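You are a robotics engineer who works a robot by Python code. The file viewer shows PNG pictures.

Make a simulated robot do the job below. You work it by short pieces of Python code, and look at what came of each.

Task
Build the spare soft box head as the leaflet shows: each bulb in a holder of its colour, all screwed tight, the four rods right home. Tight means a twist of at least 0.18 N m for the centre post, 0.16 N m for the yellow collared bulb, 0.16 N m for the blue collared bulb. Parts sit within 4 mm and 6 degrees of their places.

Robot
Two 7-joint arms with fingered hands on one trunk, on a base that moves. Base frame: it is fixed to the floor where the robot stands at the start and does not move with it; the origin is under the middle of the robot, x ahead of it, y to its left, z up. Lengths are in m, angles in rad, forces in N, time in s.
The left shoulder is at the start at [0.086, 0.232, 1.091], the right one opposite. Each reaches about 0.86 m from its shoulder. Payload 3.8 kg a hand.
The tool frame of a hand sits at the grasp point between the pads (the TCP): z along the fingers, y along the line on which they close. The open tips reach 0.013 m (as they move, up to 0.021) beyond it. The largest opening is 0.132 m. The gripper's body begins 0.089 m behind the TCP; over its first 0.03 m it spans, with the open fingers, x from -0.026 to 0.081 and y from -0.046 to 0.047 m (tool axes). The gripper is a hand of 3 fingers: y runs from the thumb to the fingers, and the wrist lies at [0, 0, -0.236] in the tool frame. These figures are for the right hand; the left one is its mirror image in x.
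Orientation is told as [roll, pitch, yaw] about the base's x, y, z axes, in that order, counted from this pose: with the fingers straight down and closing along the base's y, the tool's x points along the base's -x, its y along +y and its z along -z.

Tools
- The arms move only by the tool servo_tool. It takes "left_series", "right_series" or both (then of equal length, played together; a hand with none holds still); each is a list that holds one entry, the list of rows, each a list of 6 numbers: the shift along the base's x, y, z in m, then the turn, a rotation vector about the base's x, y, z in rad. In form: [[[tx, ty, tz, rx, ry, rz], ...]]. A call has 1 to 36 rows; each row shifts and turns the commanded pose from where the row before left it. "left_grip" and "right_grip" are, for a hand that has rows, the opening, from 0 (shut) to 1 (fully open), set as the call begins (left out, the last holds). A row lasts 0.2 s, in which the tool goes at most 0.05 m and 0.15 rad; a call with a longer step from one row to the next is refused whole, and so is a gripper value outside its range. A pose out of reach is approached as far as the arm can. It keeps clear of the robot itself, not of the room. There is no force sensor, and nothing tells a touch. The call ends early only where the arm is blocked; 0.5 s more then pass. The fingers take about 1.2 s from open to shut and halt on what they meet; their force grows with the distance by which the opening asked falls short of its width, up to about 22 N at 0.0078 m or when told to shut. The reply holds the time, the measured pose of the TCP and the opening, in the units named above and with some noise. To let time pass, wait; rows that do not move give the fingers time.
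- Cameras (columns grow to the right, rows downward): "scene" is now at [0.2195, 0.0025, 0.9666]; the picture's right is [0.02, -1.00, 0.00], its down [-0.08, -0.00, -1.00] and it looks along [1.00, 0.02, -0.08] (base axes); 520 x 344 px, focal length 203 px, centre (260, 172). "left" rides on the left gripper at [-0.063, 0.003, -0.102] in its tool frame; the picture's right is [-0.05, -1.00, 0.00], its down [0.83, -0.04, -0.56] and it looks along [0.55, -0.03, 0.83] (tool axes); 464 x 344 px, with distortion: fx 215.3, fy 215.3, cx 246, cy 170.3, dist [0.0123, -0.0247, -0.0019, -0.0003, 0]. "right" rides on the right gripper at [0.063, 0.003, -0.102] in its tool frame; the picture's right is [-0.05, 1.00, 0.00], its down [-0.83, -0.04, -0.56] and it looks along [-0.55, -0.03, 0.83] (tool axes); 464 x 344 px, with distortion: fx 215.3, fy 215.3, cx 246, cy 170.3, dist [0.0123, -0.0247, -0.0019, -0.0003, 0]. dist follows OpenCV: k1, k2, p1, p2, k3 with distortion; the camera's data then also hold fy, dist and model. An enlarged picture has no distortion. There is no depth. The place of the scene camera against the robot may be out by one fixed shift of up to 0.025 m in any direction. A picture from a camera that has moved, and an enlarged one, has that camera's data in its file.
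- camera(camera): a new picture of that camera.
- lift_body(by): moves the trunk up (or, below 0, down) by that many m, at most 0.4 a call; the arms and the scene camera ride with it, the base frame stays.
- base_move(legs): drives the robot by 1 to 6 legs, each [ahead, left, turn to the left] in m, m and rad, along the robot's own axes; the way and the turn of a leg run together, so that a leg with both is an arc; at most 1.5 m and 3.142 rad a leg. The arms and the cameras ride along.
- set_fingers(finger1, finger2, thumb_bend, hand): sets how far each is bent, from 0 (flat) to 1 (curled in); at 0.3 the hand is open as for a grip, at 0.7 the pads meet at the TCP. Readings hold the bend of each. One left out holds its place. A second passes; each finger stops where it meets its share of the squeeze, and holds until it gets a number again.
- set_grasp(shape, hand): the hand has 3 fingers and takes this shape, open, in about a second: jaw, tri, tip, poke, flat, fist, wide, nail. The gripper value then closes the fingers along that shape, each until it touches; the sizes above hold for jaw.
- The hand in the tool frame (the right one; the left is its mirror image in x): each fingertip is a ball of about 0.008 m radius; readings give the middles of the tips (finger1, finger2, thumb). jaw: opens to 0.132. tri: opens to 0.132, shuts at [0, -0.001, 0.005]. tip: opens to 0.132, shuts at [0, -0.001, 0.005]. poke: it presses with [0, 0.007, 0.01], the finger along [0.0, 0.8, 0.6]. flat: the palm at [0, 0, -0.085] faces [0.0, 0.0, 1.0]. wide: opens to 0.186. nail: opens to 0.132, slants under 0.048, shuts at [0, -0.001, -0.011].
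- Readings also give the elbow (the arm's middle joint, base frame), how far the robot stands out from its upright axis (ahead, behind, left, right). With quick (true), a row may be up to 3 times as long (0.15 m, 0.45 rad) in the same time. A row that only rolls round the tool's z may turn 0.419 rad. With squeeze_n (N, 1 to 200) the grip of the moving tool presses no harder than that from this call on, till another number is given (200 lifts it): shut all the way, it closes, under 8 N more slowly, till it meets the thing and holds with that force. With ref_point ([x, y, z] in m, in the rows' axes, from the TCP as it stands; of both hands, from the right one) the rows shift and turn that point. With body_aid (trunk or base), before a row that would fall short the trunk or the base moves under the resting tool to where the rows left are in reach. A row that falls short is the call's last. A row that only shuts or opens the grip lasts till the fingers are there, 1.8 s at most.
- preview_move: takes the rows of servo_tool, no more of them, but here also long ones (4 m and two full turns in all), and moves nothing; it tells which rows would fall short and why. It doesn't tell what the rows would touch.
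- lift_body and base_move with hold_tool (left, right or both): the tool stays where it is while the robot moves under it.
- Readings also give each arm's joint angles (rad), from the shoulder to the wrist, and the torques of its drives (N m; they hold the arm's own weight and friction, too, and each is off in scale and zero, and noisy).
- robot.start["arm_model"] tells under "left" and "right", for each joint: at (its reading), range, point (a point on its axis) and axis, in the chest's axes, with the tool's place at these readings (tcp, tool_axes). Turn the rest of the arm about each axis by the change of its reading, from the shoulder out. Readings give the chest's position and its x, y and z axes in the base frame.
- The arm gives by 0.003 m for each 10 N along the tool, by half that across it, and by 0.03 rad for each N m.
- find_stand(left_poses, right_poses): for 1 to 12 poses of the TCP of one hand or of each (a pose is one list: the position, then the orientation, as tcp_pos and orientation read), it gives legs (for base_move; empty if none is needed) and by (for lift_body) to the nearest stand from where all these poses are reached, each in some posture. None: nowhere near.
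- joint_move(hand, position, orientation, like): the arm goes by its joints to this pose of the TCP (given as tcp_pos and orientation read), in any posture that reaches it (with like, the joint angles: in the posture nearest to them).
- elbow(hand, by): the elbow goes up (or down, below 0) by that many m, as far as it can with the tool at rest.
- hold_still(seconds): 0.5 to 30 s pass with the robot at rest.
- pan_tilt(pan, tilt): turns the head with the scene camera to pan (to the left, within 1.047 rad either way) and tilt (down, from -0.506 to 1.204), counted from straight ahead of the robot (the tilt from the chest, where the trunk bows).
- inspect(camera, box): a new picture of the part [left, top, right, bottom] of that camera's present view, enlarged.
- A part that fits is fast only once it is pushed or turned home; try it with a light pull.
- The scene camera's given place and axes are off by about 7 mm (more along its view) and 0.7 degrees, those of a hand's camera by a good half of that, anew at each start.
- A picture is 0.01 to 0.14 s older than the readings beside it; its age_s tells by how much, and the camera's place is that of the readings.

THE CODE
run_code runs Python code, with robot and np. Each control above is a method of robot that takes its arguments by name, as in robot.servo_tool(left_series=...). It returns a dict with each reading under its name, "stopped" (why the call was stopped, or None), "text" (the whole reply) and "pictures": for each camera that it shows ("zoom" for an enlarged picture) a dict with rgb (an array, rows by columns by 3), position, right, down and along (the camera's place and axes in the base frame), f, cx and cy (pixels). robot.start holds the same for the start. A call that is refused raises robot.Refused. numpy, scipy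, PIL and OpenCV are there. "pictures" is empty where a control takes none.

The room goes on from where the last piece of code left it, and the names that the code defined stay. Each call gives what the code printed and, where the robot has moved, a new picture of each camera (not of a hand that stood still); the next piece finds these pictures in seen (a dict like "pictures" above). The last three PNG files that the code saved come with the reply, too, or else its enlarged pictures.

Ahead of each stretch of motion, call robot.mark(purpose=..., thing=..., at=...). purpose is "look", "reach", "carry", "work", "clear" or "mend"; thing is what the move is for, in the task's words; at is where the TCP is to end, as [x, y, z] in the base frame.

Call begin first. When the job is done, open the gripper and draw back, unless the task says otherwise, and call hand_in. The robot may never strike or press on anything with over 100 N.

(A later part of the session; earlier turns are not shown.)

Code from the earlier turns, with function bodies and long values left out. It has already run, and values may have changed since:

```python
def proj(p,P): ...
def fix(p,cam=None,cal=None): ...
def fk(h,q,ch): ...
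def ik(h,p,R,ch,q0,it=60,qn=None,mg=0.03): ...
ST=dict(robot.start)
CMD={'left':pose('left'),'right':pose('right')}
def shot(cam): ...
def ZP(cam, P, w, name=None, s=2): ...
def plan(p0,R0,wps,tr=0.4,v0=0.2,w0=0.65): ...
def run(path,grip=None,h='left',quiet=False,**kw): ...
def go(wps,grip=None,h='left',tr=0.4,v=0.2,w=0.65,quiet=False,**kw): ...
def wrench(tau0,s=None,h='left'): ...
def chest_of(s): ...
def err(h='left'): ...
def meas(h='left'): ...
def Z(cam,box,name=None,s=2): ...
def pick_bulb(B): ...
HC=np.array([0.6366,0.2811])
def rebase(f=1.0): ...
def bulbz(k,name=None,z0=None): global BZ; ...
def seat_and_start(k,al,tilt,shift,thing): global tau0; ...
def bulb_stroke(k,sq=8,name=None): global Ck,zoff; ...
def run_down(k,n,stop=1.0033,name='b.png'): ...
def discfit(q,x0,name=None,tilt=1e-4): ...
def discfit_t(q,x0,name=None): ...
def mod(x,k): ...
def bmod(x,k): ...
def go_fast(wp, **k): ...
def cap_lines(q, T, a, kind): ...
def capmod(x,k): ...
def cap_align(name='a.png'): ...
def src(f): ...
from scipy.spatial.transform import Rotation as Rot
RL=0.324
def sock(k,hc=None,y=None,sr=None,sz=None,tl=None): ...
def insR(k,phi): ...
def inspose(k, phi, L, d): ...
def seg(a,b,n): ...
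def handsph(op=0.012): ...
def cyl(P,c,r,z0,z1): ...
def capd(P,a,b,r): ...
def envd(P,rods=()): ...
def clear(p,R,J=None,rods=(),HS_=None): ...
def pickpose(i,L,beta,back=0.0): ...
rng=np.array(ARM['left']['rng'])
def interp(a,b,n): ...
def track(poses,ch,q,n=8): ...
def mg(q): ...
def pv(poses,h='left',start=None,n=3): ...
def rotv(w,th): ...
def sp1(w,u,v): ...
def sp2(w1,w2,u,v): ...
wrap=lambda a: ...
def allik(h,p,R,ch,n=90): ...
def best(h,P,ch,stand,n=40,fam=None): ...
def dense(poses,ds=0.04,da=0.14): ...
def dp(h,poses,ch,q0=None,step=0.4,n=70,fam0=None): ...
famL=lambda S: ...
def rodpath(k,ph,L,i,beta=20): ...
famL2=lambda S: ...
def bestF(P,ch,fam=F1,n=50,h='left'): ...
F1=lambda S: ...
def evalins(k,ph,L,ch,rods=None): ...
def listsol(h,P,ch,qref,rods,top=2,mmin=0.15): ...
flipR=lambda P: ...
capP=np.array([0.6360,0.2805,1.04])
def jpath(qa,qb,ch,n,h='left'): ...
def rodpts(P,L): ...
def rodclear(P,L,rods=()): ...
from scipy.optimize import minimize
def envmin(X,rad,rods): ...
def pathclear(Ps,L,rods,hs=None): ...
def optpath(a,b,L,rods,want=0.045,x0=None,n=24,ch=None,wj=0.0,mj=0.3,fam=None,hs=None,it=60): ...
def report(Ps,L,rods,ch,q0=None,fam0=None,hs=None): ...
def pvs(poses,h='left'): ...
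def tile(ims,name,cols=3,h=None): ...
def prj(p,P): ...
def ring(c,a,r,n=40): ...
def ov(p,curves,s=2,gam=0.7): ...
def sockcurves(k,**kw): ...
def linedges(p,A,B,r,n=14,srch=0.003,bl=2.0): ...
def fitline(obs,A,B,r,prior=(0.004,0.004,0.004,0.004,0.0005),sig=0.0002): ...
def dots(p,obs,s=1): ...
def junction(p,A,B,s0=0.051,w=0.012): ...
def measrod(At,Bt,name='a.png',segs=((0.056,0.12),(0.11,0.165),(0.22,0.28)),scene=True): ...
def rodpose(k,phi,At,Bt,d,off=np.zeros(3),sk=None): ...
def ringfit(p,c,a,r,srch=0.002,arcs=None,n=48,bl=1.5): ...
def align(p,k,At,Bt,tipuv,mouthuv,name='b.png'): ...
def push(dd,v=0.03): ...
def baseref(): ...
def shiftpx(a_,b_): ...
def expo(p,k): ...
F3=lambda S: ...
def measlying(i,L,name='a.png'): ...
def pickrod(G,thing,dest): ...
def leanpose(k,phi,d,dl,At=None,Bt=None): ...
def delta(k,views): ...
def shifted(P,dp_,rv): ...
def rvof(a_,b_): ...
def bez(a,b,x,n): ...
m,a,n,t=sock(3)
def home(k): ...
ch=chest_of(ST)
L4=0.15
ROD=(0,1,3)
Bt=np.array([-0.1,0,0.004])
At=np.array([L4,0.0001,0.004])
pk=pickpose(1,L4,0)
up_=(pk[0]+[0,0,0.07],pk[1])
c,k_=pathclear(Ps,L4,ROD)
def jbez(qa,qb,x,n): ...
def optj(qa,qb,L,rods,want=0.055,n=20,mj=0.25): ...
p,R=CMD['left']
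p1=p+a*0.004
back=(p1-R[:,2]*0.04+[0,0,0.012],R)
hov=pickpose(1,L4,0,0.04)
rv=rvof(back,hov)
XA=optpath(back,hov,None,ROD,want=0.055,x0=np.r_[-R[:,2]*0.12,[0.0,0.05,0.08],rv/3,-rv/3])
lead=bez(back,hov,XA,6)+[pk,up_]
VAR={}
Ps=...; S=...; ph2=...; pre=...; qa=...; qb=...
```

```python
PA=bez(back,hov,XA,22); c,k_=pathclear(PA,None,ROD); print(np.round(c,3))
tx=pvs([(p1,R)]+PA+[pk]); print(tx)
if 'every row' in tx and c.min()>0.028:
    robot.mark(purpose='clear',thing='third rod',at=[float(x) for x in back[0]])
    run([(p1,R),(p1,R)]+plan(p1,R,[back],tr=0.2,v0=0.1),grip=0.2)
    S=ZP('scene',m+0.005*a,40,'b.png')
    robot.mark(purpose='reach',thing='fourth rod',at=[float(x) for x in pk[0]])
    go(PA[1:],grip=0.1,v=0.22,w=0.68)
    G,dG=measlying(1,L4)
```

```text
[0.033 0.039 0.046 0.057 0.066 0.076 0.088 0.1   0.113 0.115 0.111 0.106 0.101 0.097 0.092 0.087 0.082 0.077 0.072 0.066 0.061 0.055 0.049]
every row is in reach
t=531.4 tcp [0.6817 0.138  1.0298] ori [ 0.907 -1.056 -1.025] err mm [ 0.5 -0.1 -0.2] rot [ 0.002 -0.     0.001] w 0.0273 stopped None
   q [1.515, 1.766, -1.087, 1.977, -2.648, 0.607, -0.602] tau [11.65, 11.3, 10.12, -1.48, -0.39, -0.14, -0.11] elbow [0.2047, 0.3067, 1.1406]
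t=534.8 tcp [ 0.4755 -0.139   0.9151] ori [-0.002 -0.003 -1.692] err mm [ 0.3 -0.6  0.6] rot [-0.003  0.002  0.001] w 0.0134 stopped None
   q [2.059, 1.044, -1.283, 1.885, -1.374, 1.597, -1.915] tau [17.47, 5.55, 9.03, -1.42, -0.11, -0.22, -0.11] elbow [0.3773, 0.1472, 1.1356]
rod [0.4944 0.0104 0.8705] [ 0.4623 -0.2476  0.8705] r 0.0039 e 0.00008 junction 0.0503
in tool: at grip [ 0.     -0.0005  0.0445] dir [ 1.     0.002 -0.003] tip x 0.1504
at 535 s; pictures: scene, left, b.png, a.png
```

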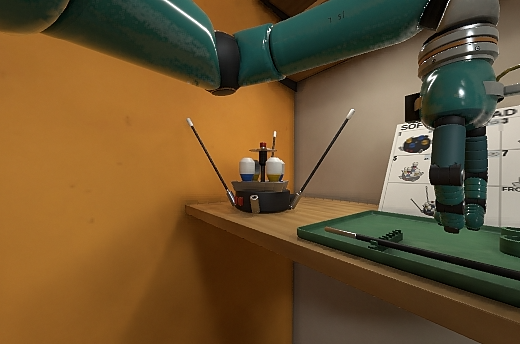

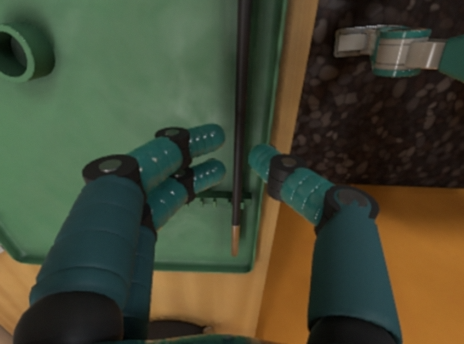

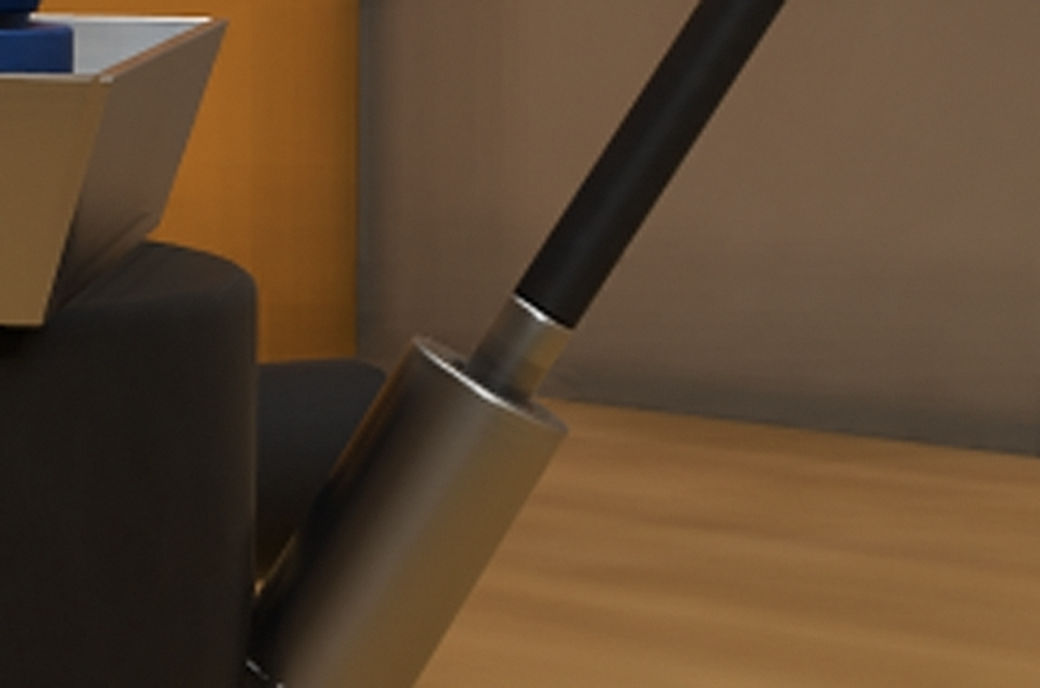

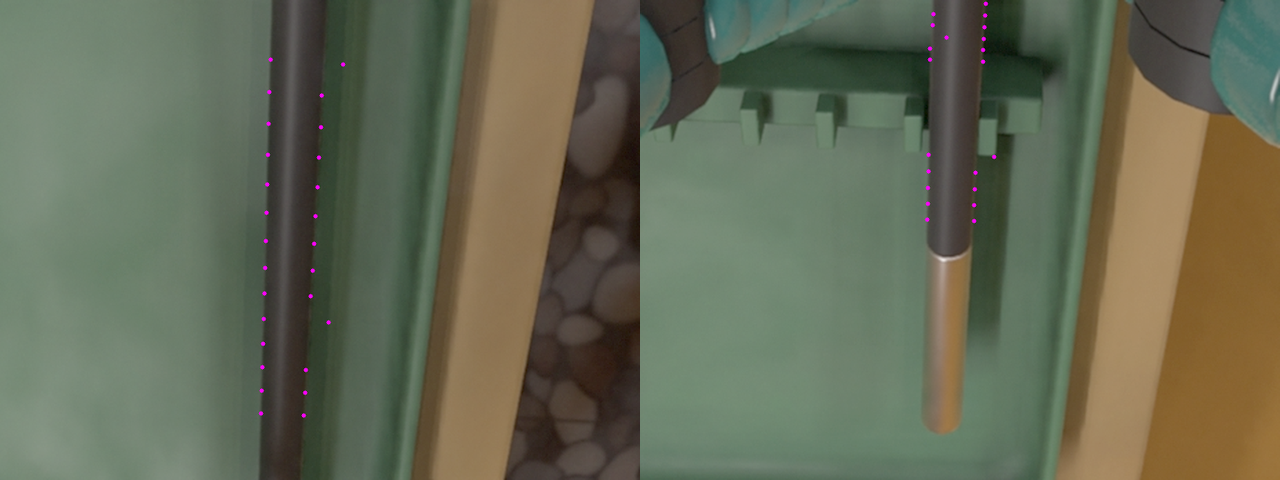

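```python
B4=np.radians(16); ph2=np.radians(110)
pm,Rm=meas(); Gw=pm+Rm@G; e_=pm-CMD['left'][0]
Rk=pickpose(1,L4,B4)[1]; pk=(Gw-Rk@np.array([0,-0.0003,0.0040])-e_,Rk); up_=(pk[0]+[0,0,0.065],Rk); print(Gw,e_)
pre=rodpose(2,ph2,At,Bt,0.035)
S=allik('left',*pre,ch,90); S=S[F3(S)&(S[:,7]>0.24)]; qb=S[np.abs(S[:,0]-1.6).argmin(),:7]
S=allik('left',*up_,ch,90); S=S[F1(S)]; qa=S[np.abs(S[:,0]-2.1).argmin(),:7]
XJ=optj(qa,qb,L4,ROD); Q=jbez(qa,qb,XJ,28); Ps=[fk('left',q,ch)[:2] for q in Q]
c,k_=pathclear(Ps,L4,ROD)
for q,P,ci,ki in list(zip(Q,Ps,c,k_))[::2]: print(np.round(q,2),np.round(P[0],3),'%.3f'%ci,ki,clear(*P,fk('left',q,ch)[2],ROD))
print(pvs([pk,up_]+Ps[1:]+[rodpose(2,ph2,At,Bt,-0.048)]))
```

```text
[ 0.4759 -0.1389  0.8705] [ 0.0012 -0.0004  0.0005]
[ 2.09  0.94 -1.33  1.58 -1.14  1.75 -2.09] [ 0.476 -0.139  0.939] 0.067 table (0.067, 'table')
[ 2.1   1.1  -1.31  1.73 -1.17  1.61 -2.1 ] [ 0.487 -0.122  0.956] 0.079 table (0.087, 'table')
[ 2.11  1.26 -1.31  1.85 -1.23  1.45 -2.09] [ 0.501 -0.105  0.968] 0.077 table (0.1, 'table')
[ 2.1   1.4  -1.32  1.97 -1.3   1.27 -2.06] [ 0.516 -0.087  0.976] 0.071 table (0.107, 'table')
[ 2.08  1.54 -1.34  2.06 -1.4   1.07 -2.02] [ 0.532 -0.068  0.984] 0.065 table (0.112, 'table')
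[ 2.05  1.67 -1.37  2.14 -1.5   0.87 -1.97] [ 0.545 -0.048  0.993] 0.060 table (0.119, 'table')
[ 2.01  1.79 -1.41  2.2  -1.6   0.65 -1.91] [ 0.554 -0.028  1.002] 0.057 table (0.127, 'table')
[ 1.96  1.89 -1.46  2.25 -1.71  0.43 -1.84] [ 0.557 -0.007  1.012] 0.055 table (0.136, 'table')
[ 1.91  1.99 -1.51  2.27 -1.82  0.21 -1.77] [0.553 0.013 1.022] 0.055 table (0.143, 'table')
[ 1.86  2.07 -1.56  2.28 -1.92 -0.02 -1.71] [0.544 0.034 1.03 ] 0.055 table (0.133, 'b2')
[ 1.8   2.15 -1.61  2.26 -2.01 -0.24 -1.64] [0.531 0.057 1.037] 0.056 refl (0.124, 'b2')
[ 1.74  2.2  -1.67  2.23 -2.08 -0.46 -1.57] [0.514 0.081 1.042] 0.055 refl (0.118, 'b2')
[ 1.68  2.24 -1.72  2.17 -2.14 -0.68 -1.52] [0.496 0.109 1.047] 0.055 refl (0.118, 'b2')
[ 1.63  2.27 -1.77  2.1  -2.17 -0.88 -1.47] [0.478 0.142 1.051] 0.053 refl (0.116, 'b1')
[ 1.58  2.28 -1.81  2.   -2.18 -1.08 -1.44] [0.462 0.18  1.058] 0.046 refl (0.113, 'b1')
every row is in reach
at 535 s; pictures: scene
```

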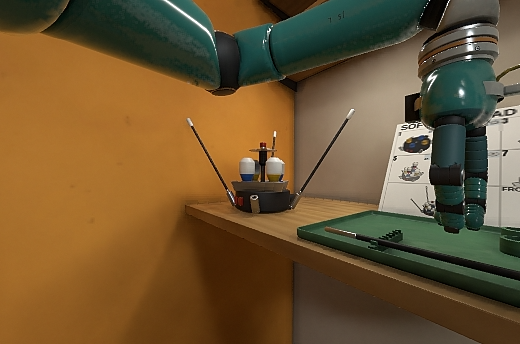

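```python
tau0=np.array(ST['left_joint torques'])
go([(pk[0]-Rk[:,2]*0.018,Rk,0.07),(pk[0]-Rk[:,2]*0.001,Rk,0.035)],tr=0.3,w=0.5)
W=wrench(tau0); print(W)
pm,Rm=meas(); Gt=(Gw-pm)@Rm; print('rod in tool',np.round(Gt,4))
g1=Z('left',[170,100,310,205],'a.png')
if np.linalg.norm(W[:3])<6 and abs(Gt[1])<0.002 and abs(Gt[2]-0.0045)<0.003:
    p2=CMD['left'][0]+Rk@np.array([0,0.5*Gt[1],np.clip(Gt[2]-0.004,-0.001,0.002)])
    run([(p2,Rk),(p2,Rk)],grip=0.0,squeeze_n=200); print(ST['left_fingertips'])
    if 0.002<ST['left_gripper_width']<0.0095:
        robot.mark(purpose='carry',thing='fourth rod',at=[float(x) for x in inspose(2,ph2,L4,0)[0]])
        go([(p2+[0,0,0.015],Rk,0.05),(p2+[0,0,0.065],Rk,0.12)],tr=0.3)
        Lg=L4; RA,RB=measrod(np.array([L4,0,0.004]),np.array([-0.1,0,0.004]),name='b.png',segs=((0.056,0.095),(0.085,0.125)))
```

```text
t=536.5 tcp [ 0.4767 -0.1396  0.875 ] ori [-0.28  -0.001 -1.694] err mm [ 0.4 -1.   0.3] rot [-0.001  0.001 -0.001] w 0.0134 stopped None
   q [1.99, 0.918, -1.354, 1.611, -1.229, 1.667, -2.087] tau [19.71, 5.52, 8.8, -0.98, 0.1, 0.03, -0.04] elbow [0.3998, 0.1145, 1.11]
[-1.3  -0.22  2.46  0.21 -0.16  0.01]
rod in tool [-0.0004 -0.0009  0.0043]
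t=537.7 tcp [ 0.4763 -0.1395  0.874 ] ori [-0.279 -0.001 -1.693] err mm [ 0.5 -0.9 -0.6] rot [-0.001 -0.    -0.   ] w 0.0044 stopped None
   q [1.99, 0.922, -1.354, 1.614, -1.229, 1.667, -2.086] tau [19.85, 5.91, 9.02, -0.72, 0.15, 0.09, -0.07] elbow [0.3987, 0.1156, 1.1118]
[[-0.0119, 0.0084, 0.0045], [0.0122, 0.0095, 0.005], [0.0, -0.0098, 0.0026]]
t=539.3 tcp [ 0.4756 -0.1373  0.9405] ori [-0.279 -0.001 -1.693] err mm [-0.2  1.3  0.9] rot [-0.001 -0.    -0.   ] w 0.0044 stopped None
   q [2.079, 0.937, -1.295, 1.583, -1.15, 1.778, -2.073] tau [20.48, 5.78, 9.01, -1.27, 0.21, 0.17, -0.05] elbow [0.3968, 0.1164, 1.1407]
r 0.0039 res 0.00005 junction [0.0472 0.0511]
tip in tool [0.1499 0.0001 0.0041] dir [ 1.     -0.0004 -0.0039] at grip [0.     0.0002 0.0046]
at 539 s; pictures: scene, left, a.png, b.png
```

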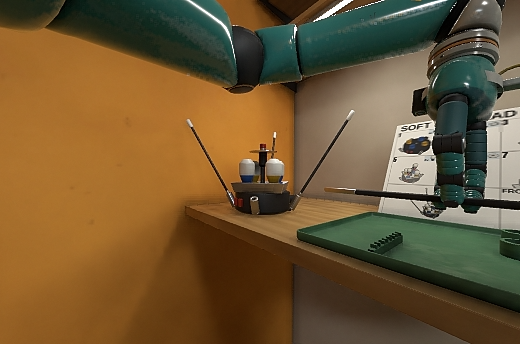

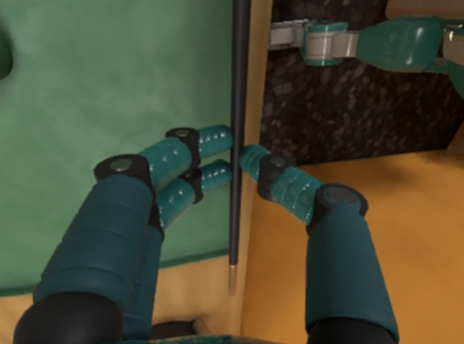

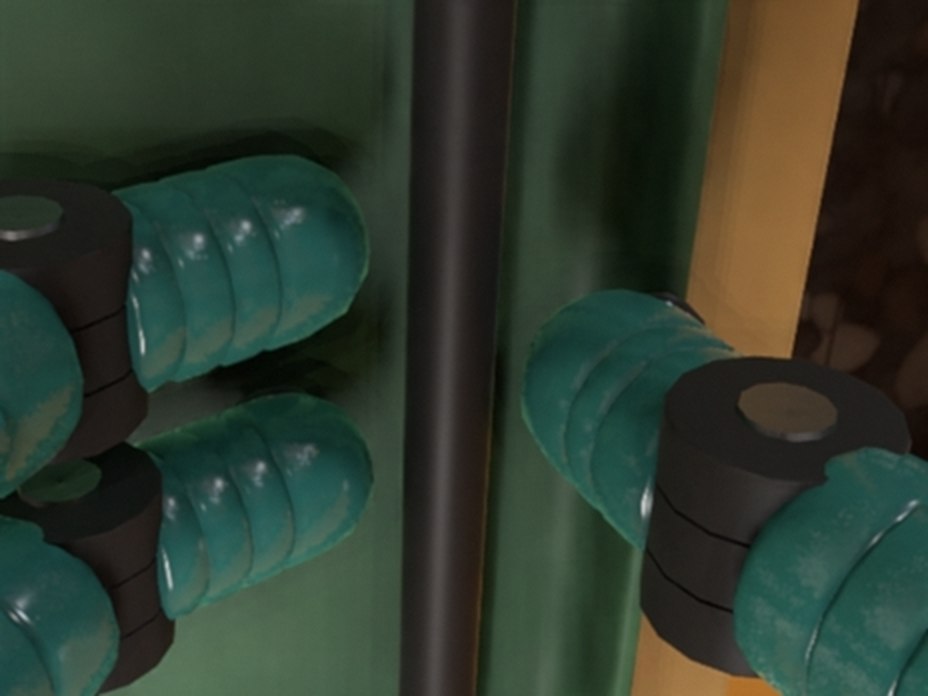

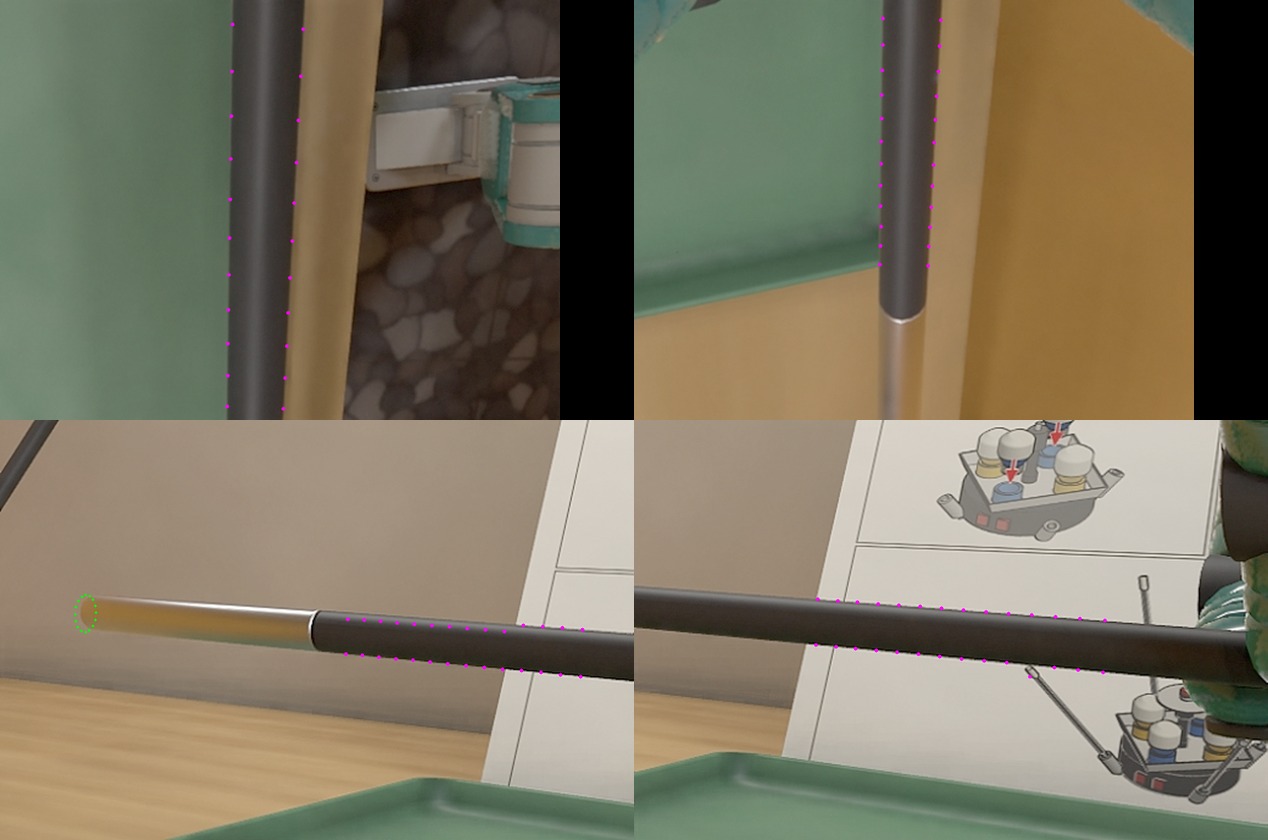

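```python
m,a,n,t=sock(2); near=rodpose(2,ph2,RA,RB,0.008)
dsock=[float(capd(rodpts(P,L4),m,m-0.044*a,0.01).min()-0.004) for P in Ps]; print(np.round(dsock,3))
wps=[(p,R) for p,R in Ps[1:]]+[(near[0],near[1],0.05)]
path=plan(*CMD['left'],wps,tr=0.4,v0=0.16,w0=0.5); print(len(path))
tx=pvs(path[:36]); tx2=pvs(Ps[1:]+[near,rodpose(2,ph2,RA,RB,-0.05)]); print(tx,tx2)
if 'every row' in tx and 'every row' in tx2 and min(dsock)>0.015:
    run(path)
    print(err(),ST['left_fingertips'])
    I0=ZP('left',m+0.012*a,54,'a.png'); S0=ZP('scene',m+0.005*a,44,'c.png')
```

```text
[0.21  0.202 0.194 0.185 0.177 0.168 0.16  0.152 0.145 0.137 0.131 0.125 0.12  0.115 0.11  0.106 0.102 0.098 0.094 0.089 0.083 0.076 0.069 0.061 0.052 0.042
 0.032 0.024 0.021]
27
every row is in reach every row is in reach
t=545.0 tcp [0.4744 0.1865 1.0319] ori [ 1.922 -1.05  -2.6  ] err mm [ 1.3 -0.8 -1.9] rot [-0.001  0.005  0.002] w 0.0047 stopped None
   q [1.325, 2.197, -1.656, 1.948, -2.08, -1.176, -1.524] tau [2.78, 12.59, 6.65, -1.96, 0.39, -1.21, -0.09] elbow [0.0847, 0.3074, 1.1994]
(array([ 0.0018, -0.0005, -0.0012]), array([-0.0014,  0.0056,  0.0015])) [[-0.0124, 0.0095, 0.0041], [0.0122, 0.0095, 0.005], [-0.0004, -0.0092, 0.003]]
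at 545 s; pictures: scene, left, a.png, c.png
```

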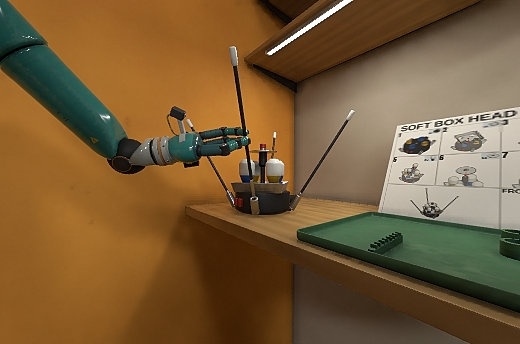

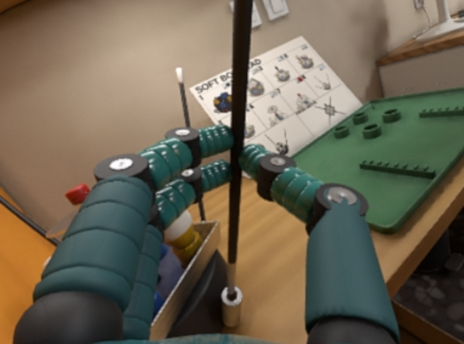

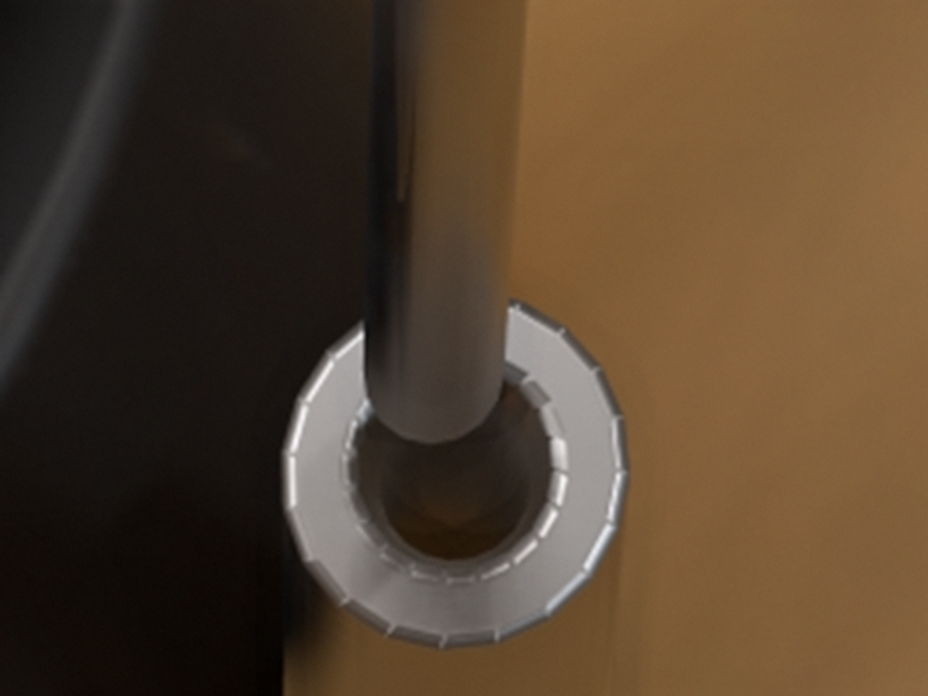

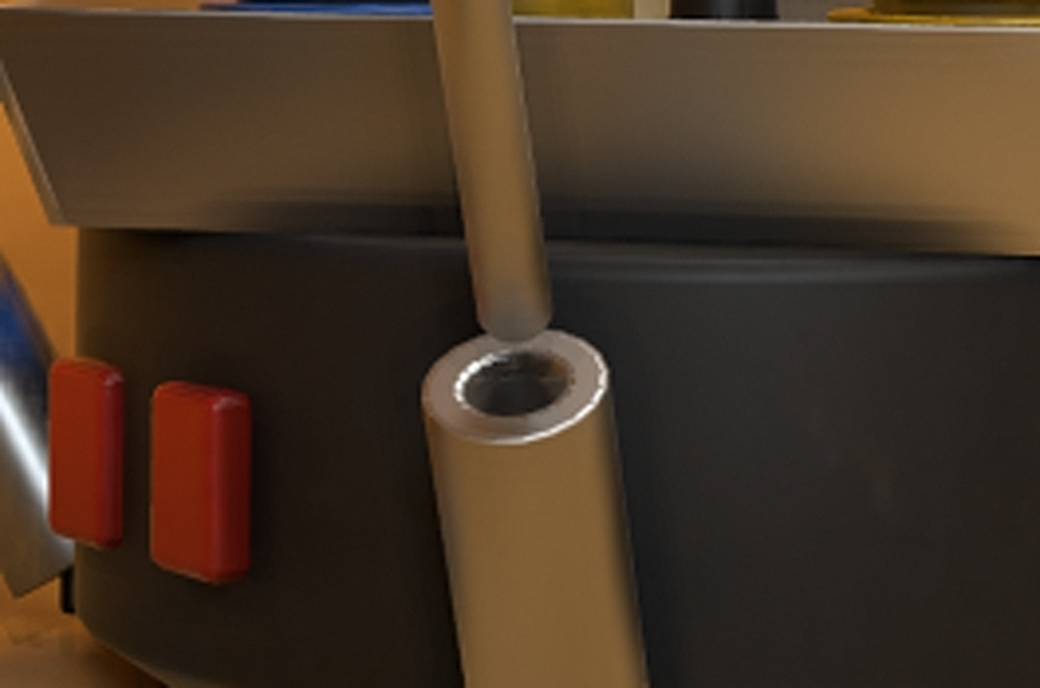

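```python
cor,d=delta(2,[(I0,(433,374),(455.5,467),1),(S0,(516,325),(516,384),1)])
if np.linalg.norm(cor)<0.005 and 0.003<d<0.012:
    P0=CMD['left']
    go([shifted(P0,cor-a*0.0015,0*t),shifted(P0,cor-a*(d-0.002),0*t)],v=0.025,tr=0.2)
    tau0=np.array(ST['left_joint torques'])
    I1=ZP('left',m+0.012*a,54); S1=ZP('scene',m+0.005*a,44)
    tile([ov(I1,[],s=1),ov(S1,[],s=1)[:,200:900]],'a.png',cols=2,h=600)
```

```text
d 0.0068  off n -1.74 t 0.76 mm res [ 0.11  0.38  0.34 -0.29]
t=545.9 tcp [0.4749 0.1883 1.0279] ori [ 1.922 -1.05  -2.6  ] err mm [ 1.4 -0.1 -0.9] rot [-0.001  0.005  0.002] w 0.0047 stopped None
   q [1.319, 2.185, -1.665, 1.939, -2.079, -1.187, -1.534] tau [2.96, 12.83, 6.61, -2.17, 0.39, -1.28, -0.12] elbow [0.0921, 0.3079, 1.1944]
at 546 s; pictures: scene, left, a.png
```

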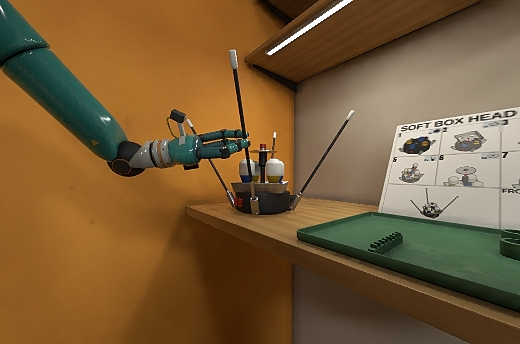

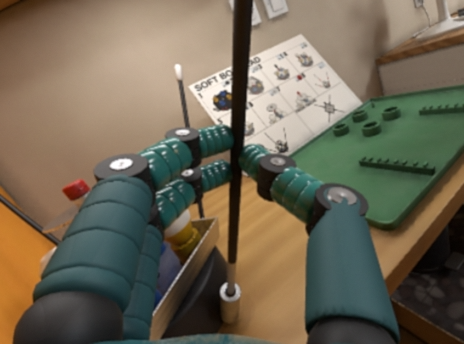

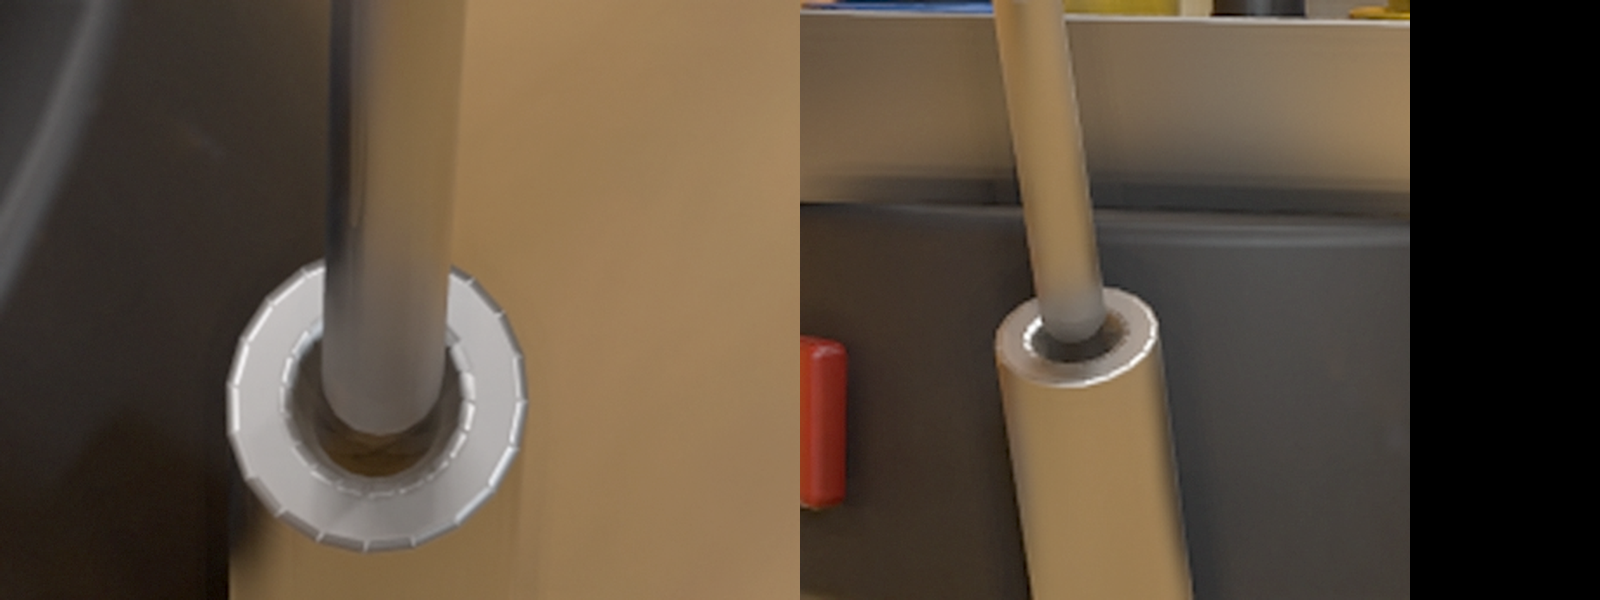

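```python
cor,d=delta(2,[(I1,np.array((383,375))/0.862,np.array((377.5,396))/0.862,1),(S1,np.array((1075,326))/0.872,np.array((1077,336))/0.872,1)])
P_in,R_in=shifted(CMD['left'],cor-a*(d-0.0015),0*t)
M_in=meas()[0]+(P_in-CMD['left'][0])
robot.mark(purpose='work',thing='fourth rod',at=[float(x) for x in P_in-a*0.042])
uv=proj(fix(shot('scene')),sock(2)[0])[0]; BOX=[uv[0]-26,uv[1]+1,uv[0]+38,uv[1]+24]; b0=baseref()
if np.linalg.norm(cor)<0.002: print(home(2))
```

```text
d 0.0020  off n 0.32 t 0.26 mm res [ 0.07  0.23  0.2  -0.17]
moved 13.2 F 0.2 [0.68 0.09 0.16 0.1  0.1  0.  ]
moved 41.2 F 10.2 [ 3.85  3.22 -8.91  0.12  0.17  0.09]
base shift [0.28 0.61]
exposed (np.float64(0.011083333333333334), array([0.5435, 0.2264, 0.898 ]))
True
at 549 s; pictures: scene, left, a.png
```

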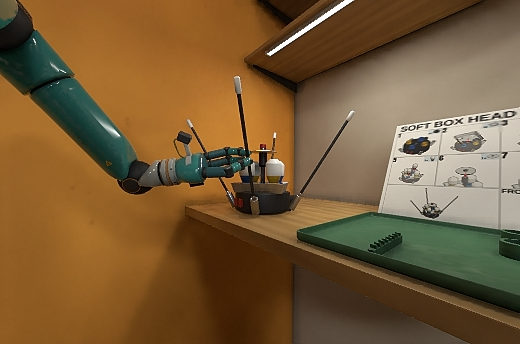

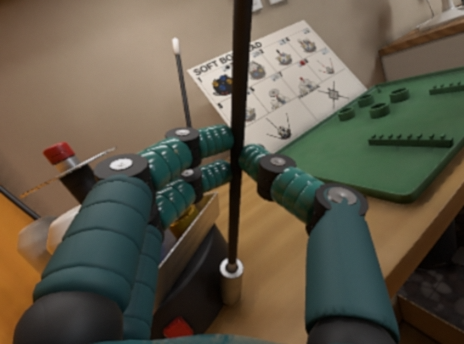

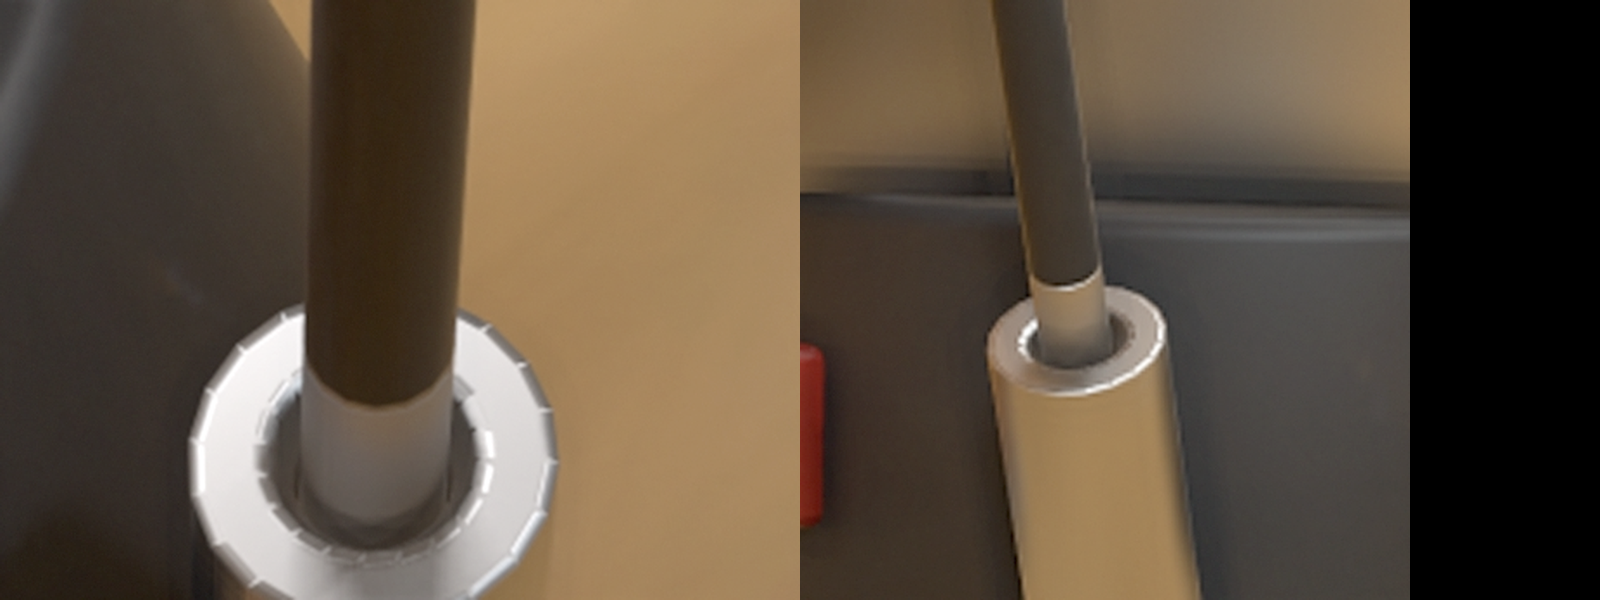

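```python
p,R=CMD['left']; p1=p+a*0.004
b1=(p1-R[:,2]*0.045+[0,0,0.008],R); b2=(b1[0]+[-0.085,0.0,0.02],R)
for P in [(p1,R),b1,b2]: print(np.round(P[0],3),clear(*P,None,(0,1,3),handsph(0.016)),clear(*P,None,(0,1,2,3),handsph(0.066)))
PP=dense([b1,b2],0.01); print([clear(*P,None,(0,1,2,3),handsph(0.066)) for P in PP])
tx=pvs([(p1,R),b1,b2]); print(tx)
```

```text
[0.493 0.2   0.99 ] (0.059, 'b1') (0.029, 'b1')
[0.459 0.23  0.991] (0.079, 'b1') (0.048, 'b1')
[0.374 0.23  1.011] (0.146, 'wall') (0.098, 'rod2')
[(0.048, 'b1'), (0.058, 'b1'), (0.067, 'b1'), (0.077, 'b1'), (0.08, 'rod2'), (0.082, 'rod2'), (0.086, 'rod2'), (0.089, 'rod2'), (0.094, 'rod2'), (0.098, 'rod2')]
every row is in reach
at 549 s; pictures: scene
```

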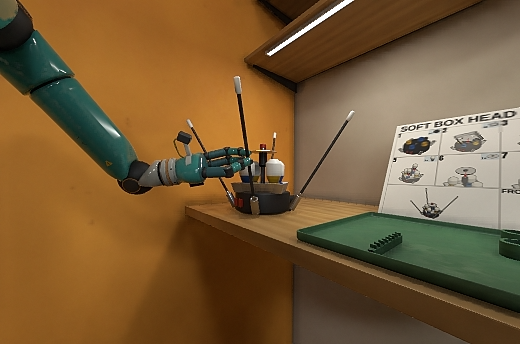

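```python
robot.mark(purpose='clear',thing='fourth rod',at=[float(x) for x in b2[0]])
run([(p1,R),(p1,R)]+plan(p1,R,[(b1[0],R,0.09),(b2[0],R,0.14)],tr=0.3),grip=1.0)
f1=Z('scene',[160,60,380,225],'a.png')
f2=ZP('scene',np.r_[HC,0.955],130,'b.png')
ims=[]
for k in (1,2,3):
    m_,a_,_,_=sock(k); S=ZP('scene',m_+0.005*a_,30); ims.append(ov(S,[ring(m_,a_,0.01,20),ring(m_+0.010*a_,a_,0.004,12)],s=1)[:,250:800])
tile(ims,'c.png',cols=3,h=560)
```

```text
t=551.1 tcp [0.3764 0.2303 1.0115] ori [ 1.926 -1.045 -2.605] err mm [2.  0.7 0.9] rot [ 0. -0. -0.] w 0.1318 stopped None
   q [1.147, 2.286, -1.836, 1.937, -2.142, -1.527, -1.607] tau [0.39, 13.91, 4.7, -2.49, 0.23, -1.27, -0.04] elbow [0.0658, 0.2924, 1.2241]
at 551 s; pictures: scene, left, a.png, b.png, c.png
```

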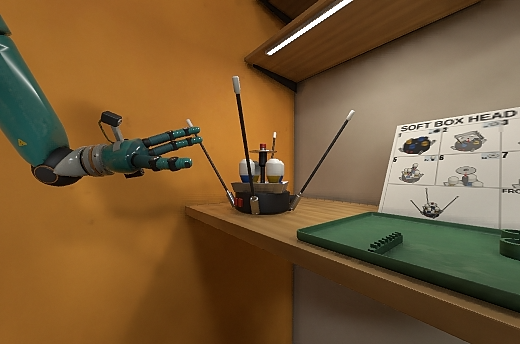

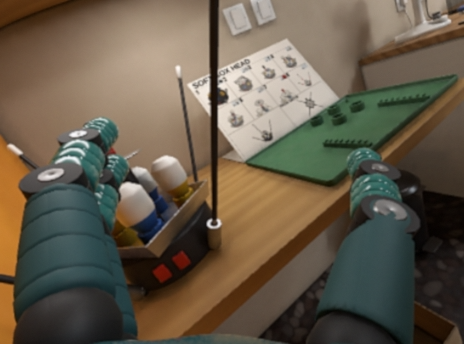

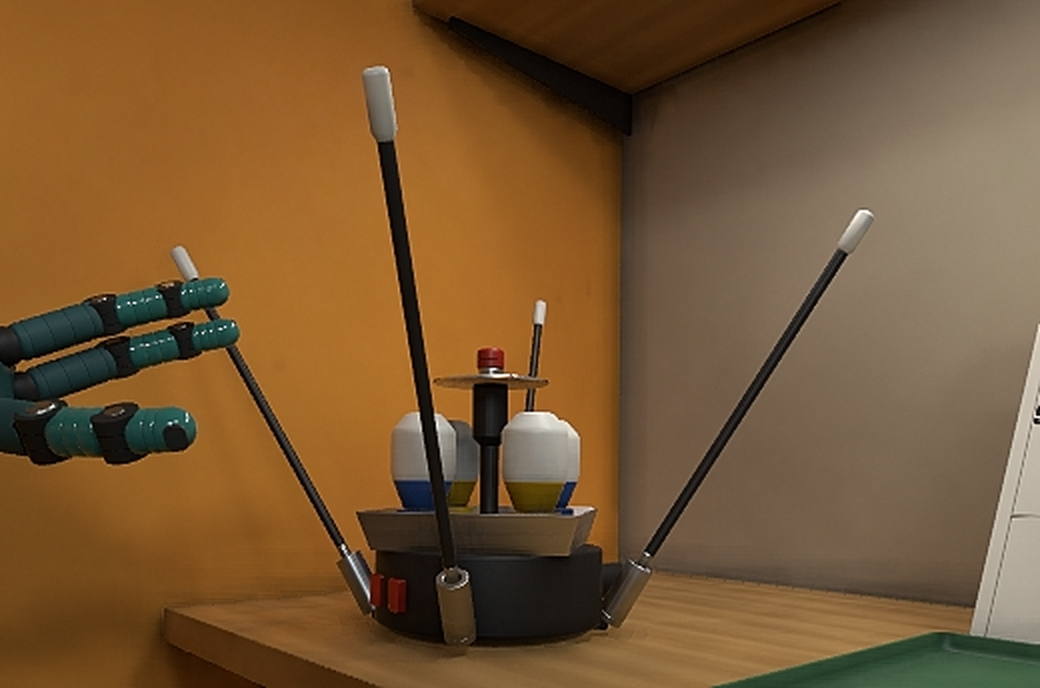

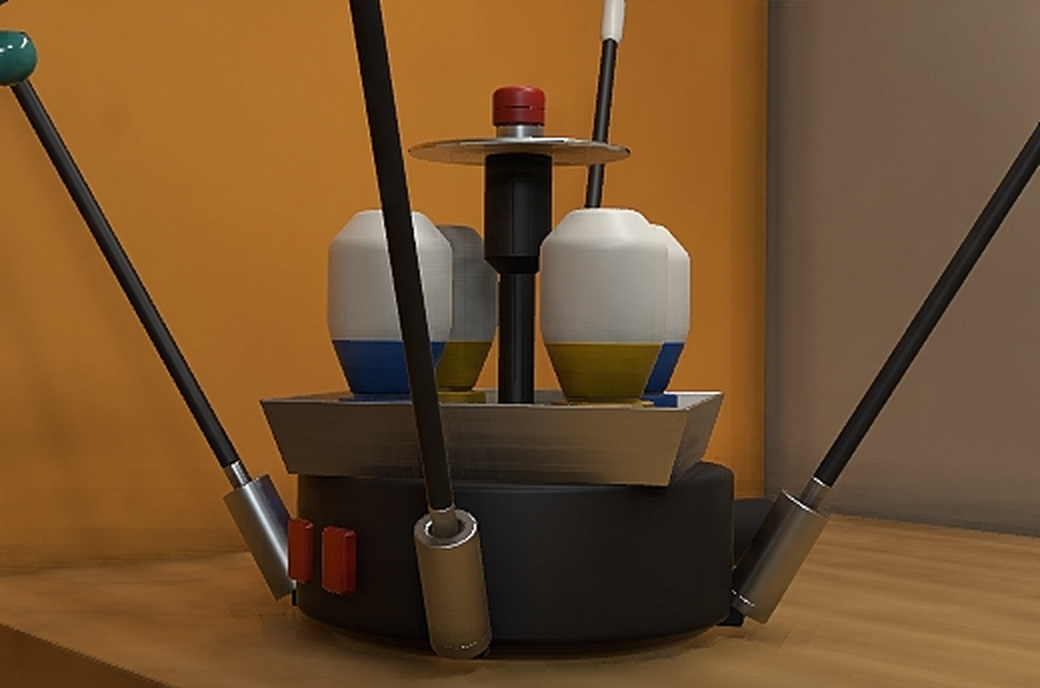

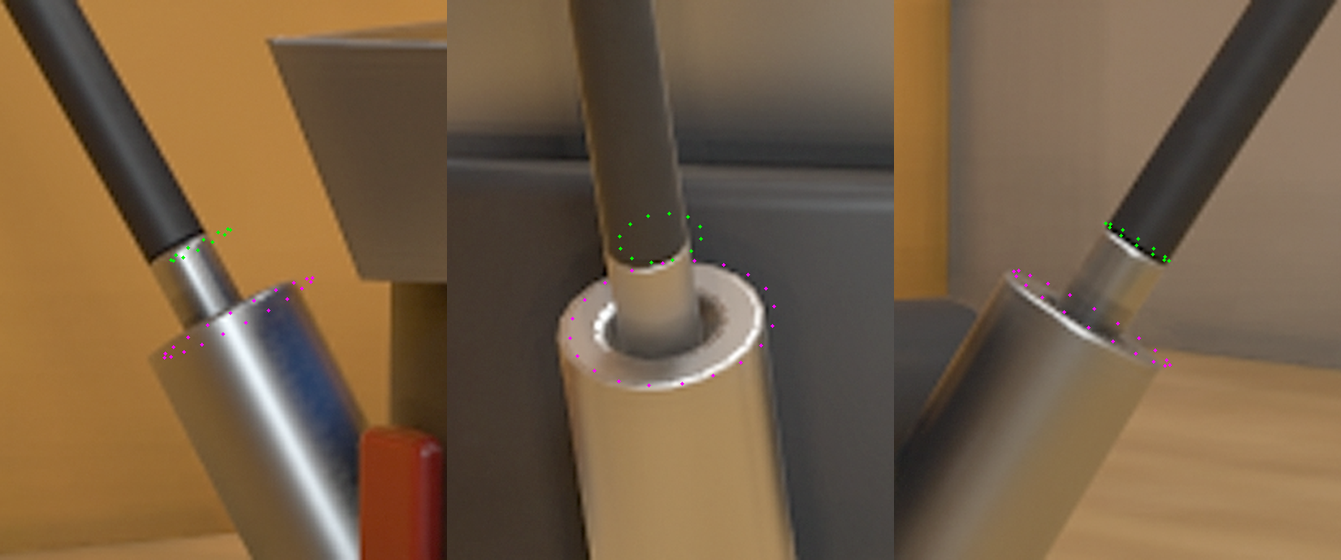

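```python
ims=[]
for k in range(4):
    m_,a_,_,_=sock(k); E=m_+a_*(RL-0.040); S=ZP('scene',E-0.01*a_,30)
    ims.append(ov(S,[ring(E,a_,0.0055,12),ring(E-0.03*a_,a_,0.0055,12)],s=1)[:,280:760])
S=ZP('scene',capP,30); ims.append(ov(S,[],s=1)[:,280:760])
tile(ims,'a.png',cols=5,h=420)
print(ST['left_gripper_width'],ST['right_gripper_width'],ST['time_s'])
```

```text
0.1318 0.1318 551.1
at 551 s; pictures: a.png
```

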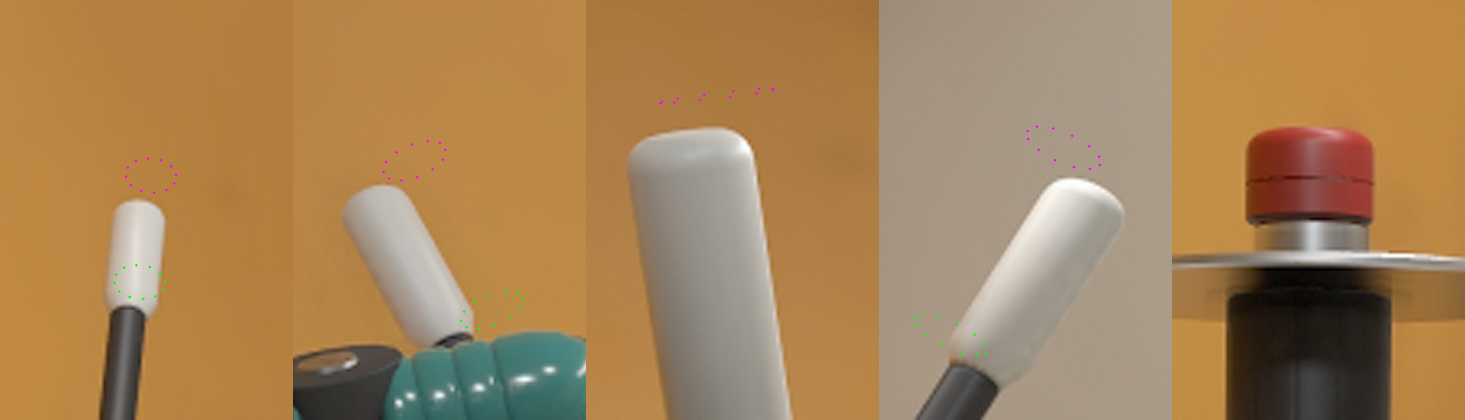

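```python
for k in (1,3):
    m_,a_,n_,t_=sock(k)
    S=ZP('scene',m_-0.02*a_,40); A,B=m_.copy(),m_-0.04*a_
    for it in range(3):
        oo=linedges(S,A+(B-A)*0.08,A+(B-A)*0.9,0.01,n=24,srch=0.0025)
        lo=[o for o in oo if (np.cross((B-A)/np.linalg.norm(B-A),o[1])@n_)*o[2]>0]   # outer side only
        A,B,rr,e=fitline(lo,A,B,0.01,prior=(0.0003,0.004,0.0003,0.004,0.00005))
    ta=np.degrees(np.arccos(abs((B-A)[2])/np.linalg.norm(B-A)))
    S2=ZP('scene',m_+0.07*a_,70); S3=ZP('scene',m_+0.15*a_,70); A,B=m_+0.015*a_,m_+0.19*a_
    for it in range(4):
        oo=linedges(S2,A,A+(B-A)*0.6,0.004,srch=0.0038)+linedges(S3,A+(B-A)*0.5,A+(B-A)*0.9,0.004,srch=0.0038)
        A,B,rr,e=fitline(oo,A,B,0.004,prior=(0.0003,0.004,0.0003,0.004,0.0003))
    print(k,'socket slant %.1f  rod slant %.1f'%(ta,np.degrees(np.arccos((B-A)[2]/np.linalg.norm(B-A)))),'r %.4f e %.5f'%(rr,e))
```

```text
1 socket slant 30.0  rod slant 27.2 r 0.0039 e 0.00141
3 socket slant 30.0  rod slant 31.4 r 0.0039 e 0.00002
at 551 s; pictures: 1386_zoom.png, 1388_zoom.png, 1390_zoom.png
```

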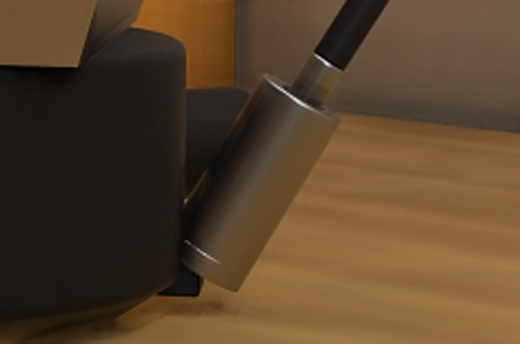

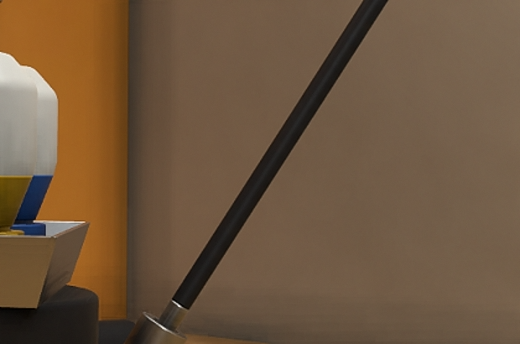

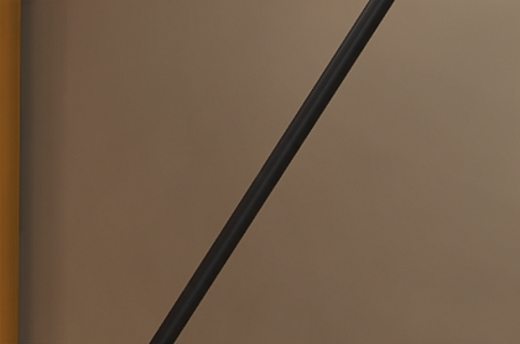

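Request:
hand_in()

```text
Handed in.
```

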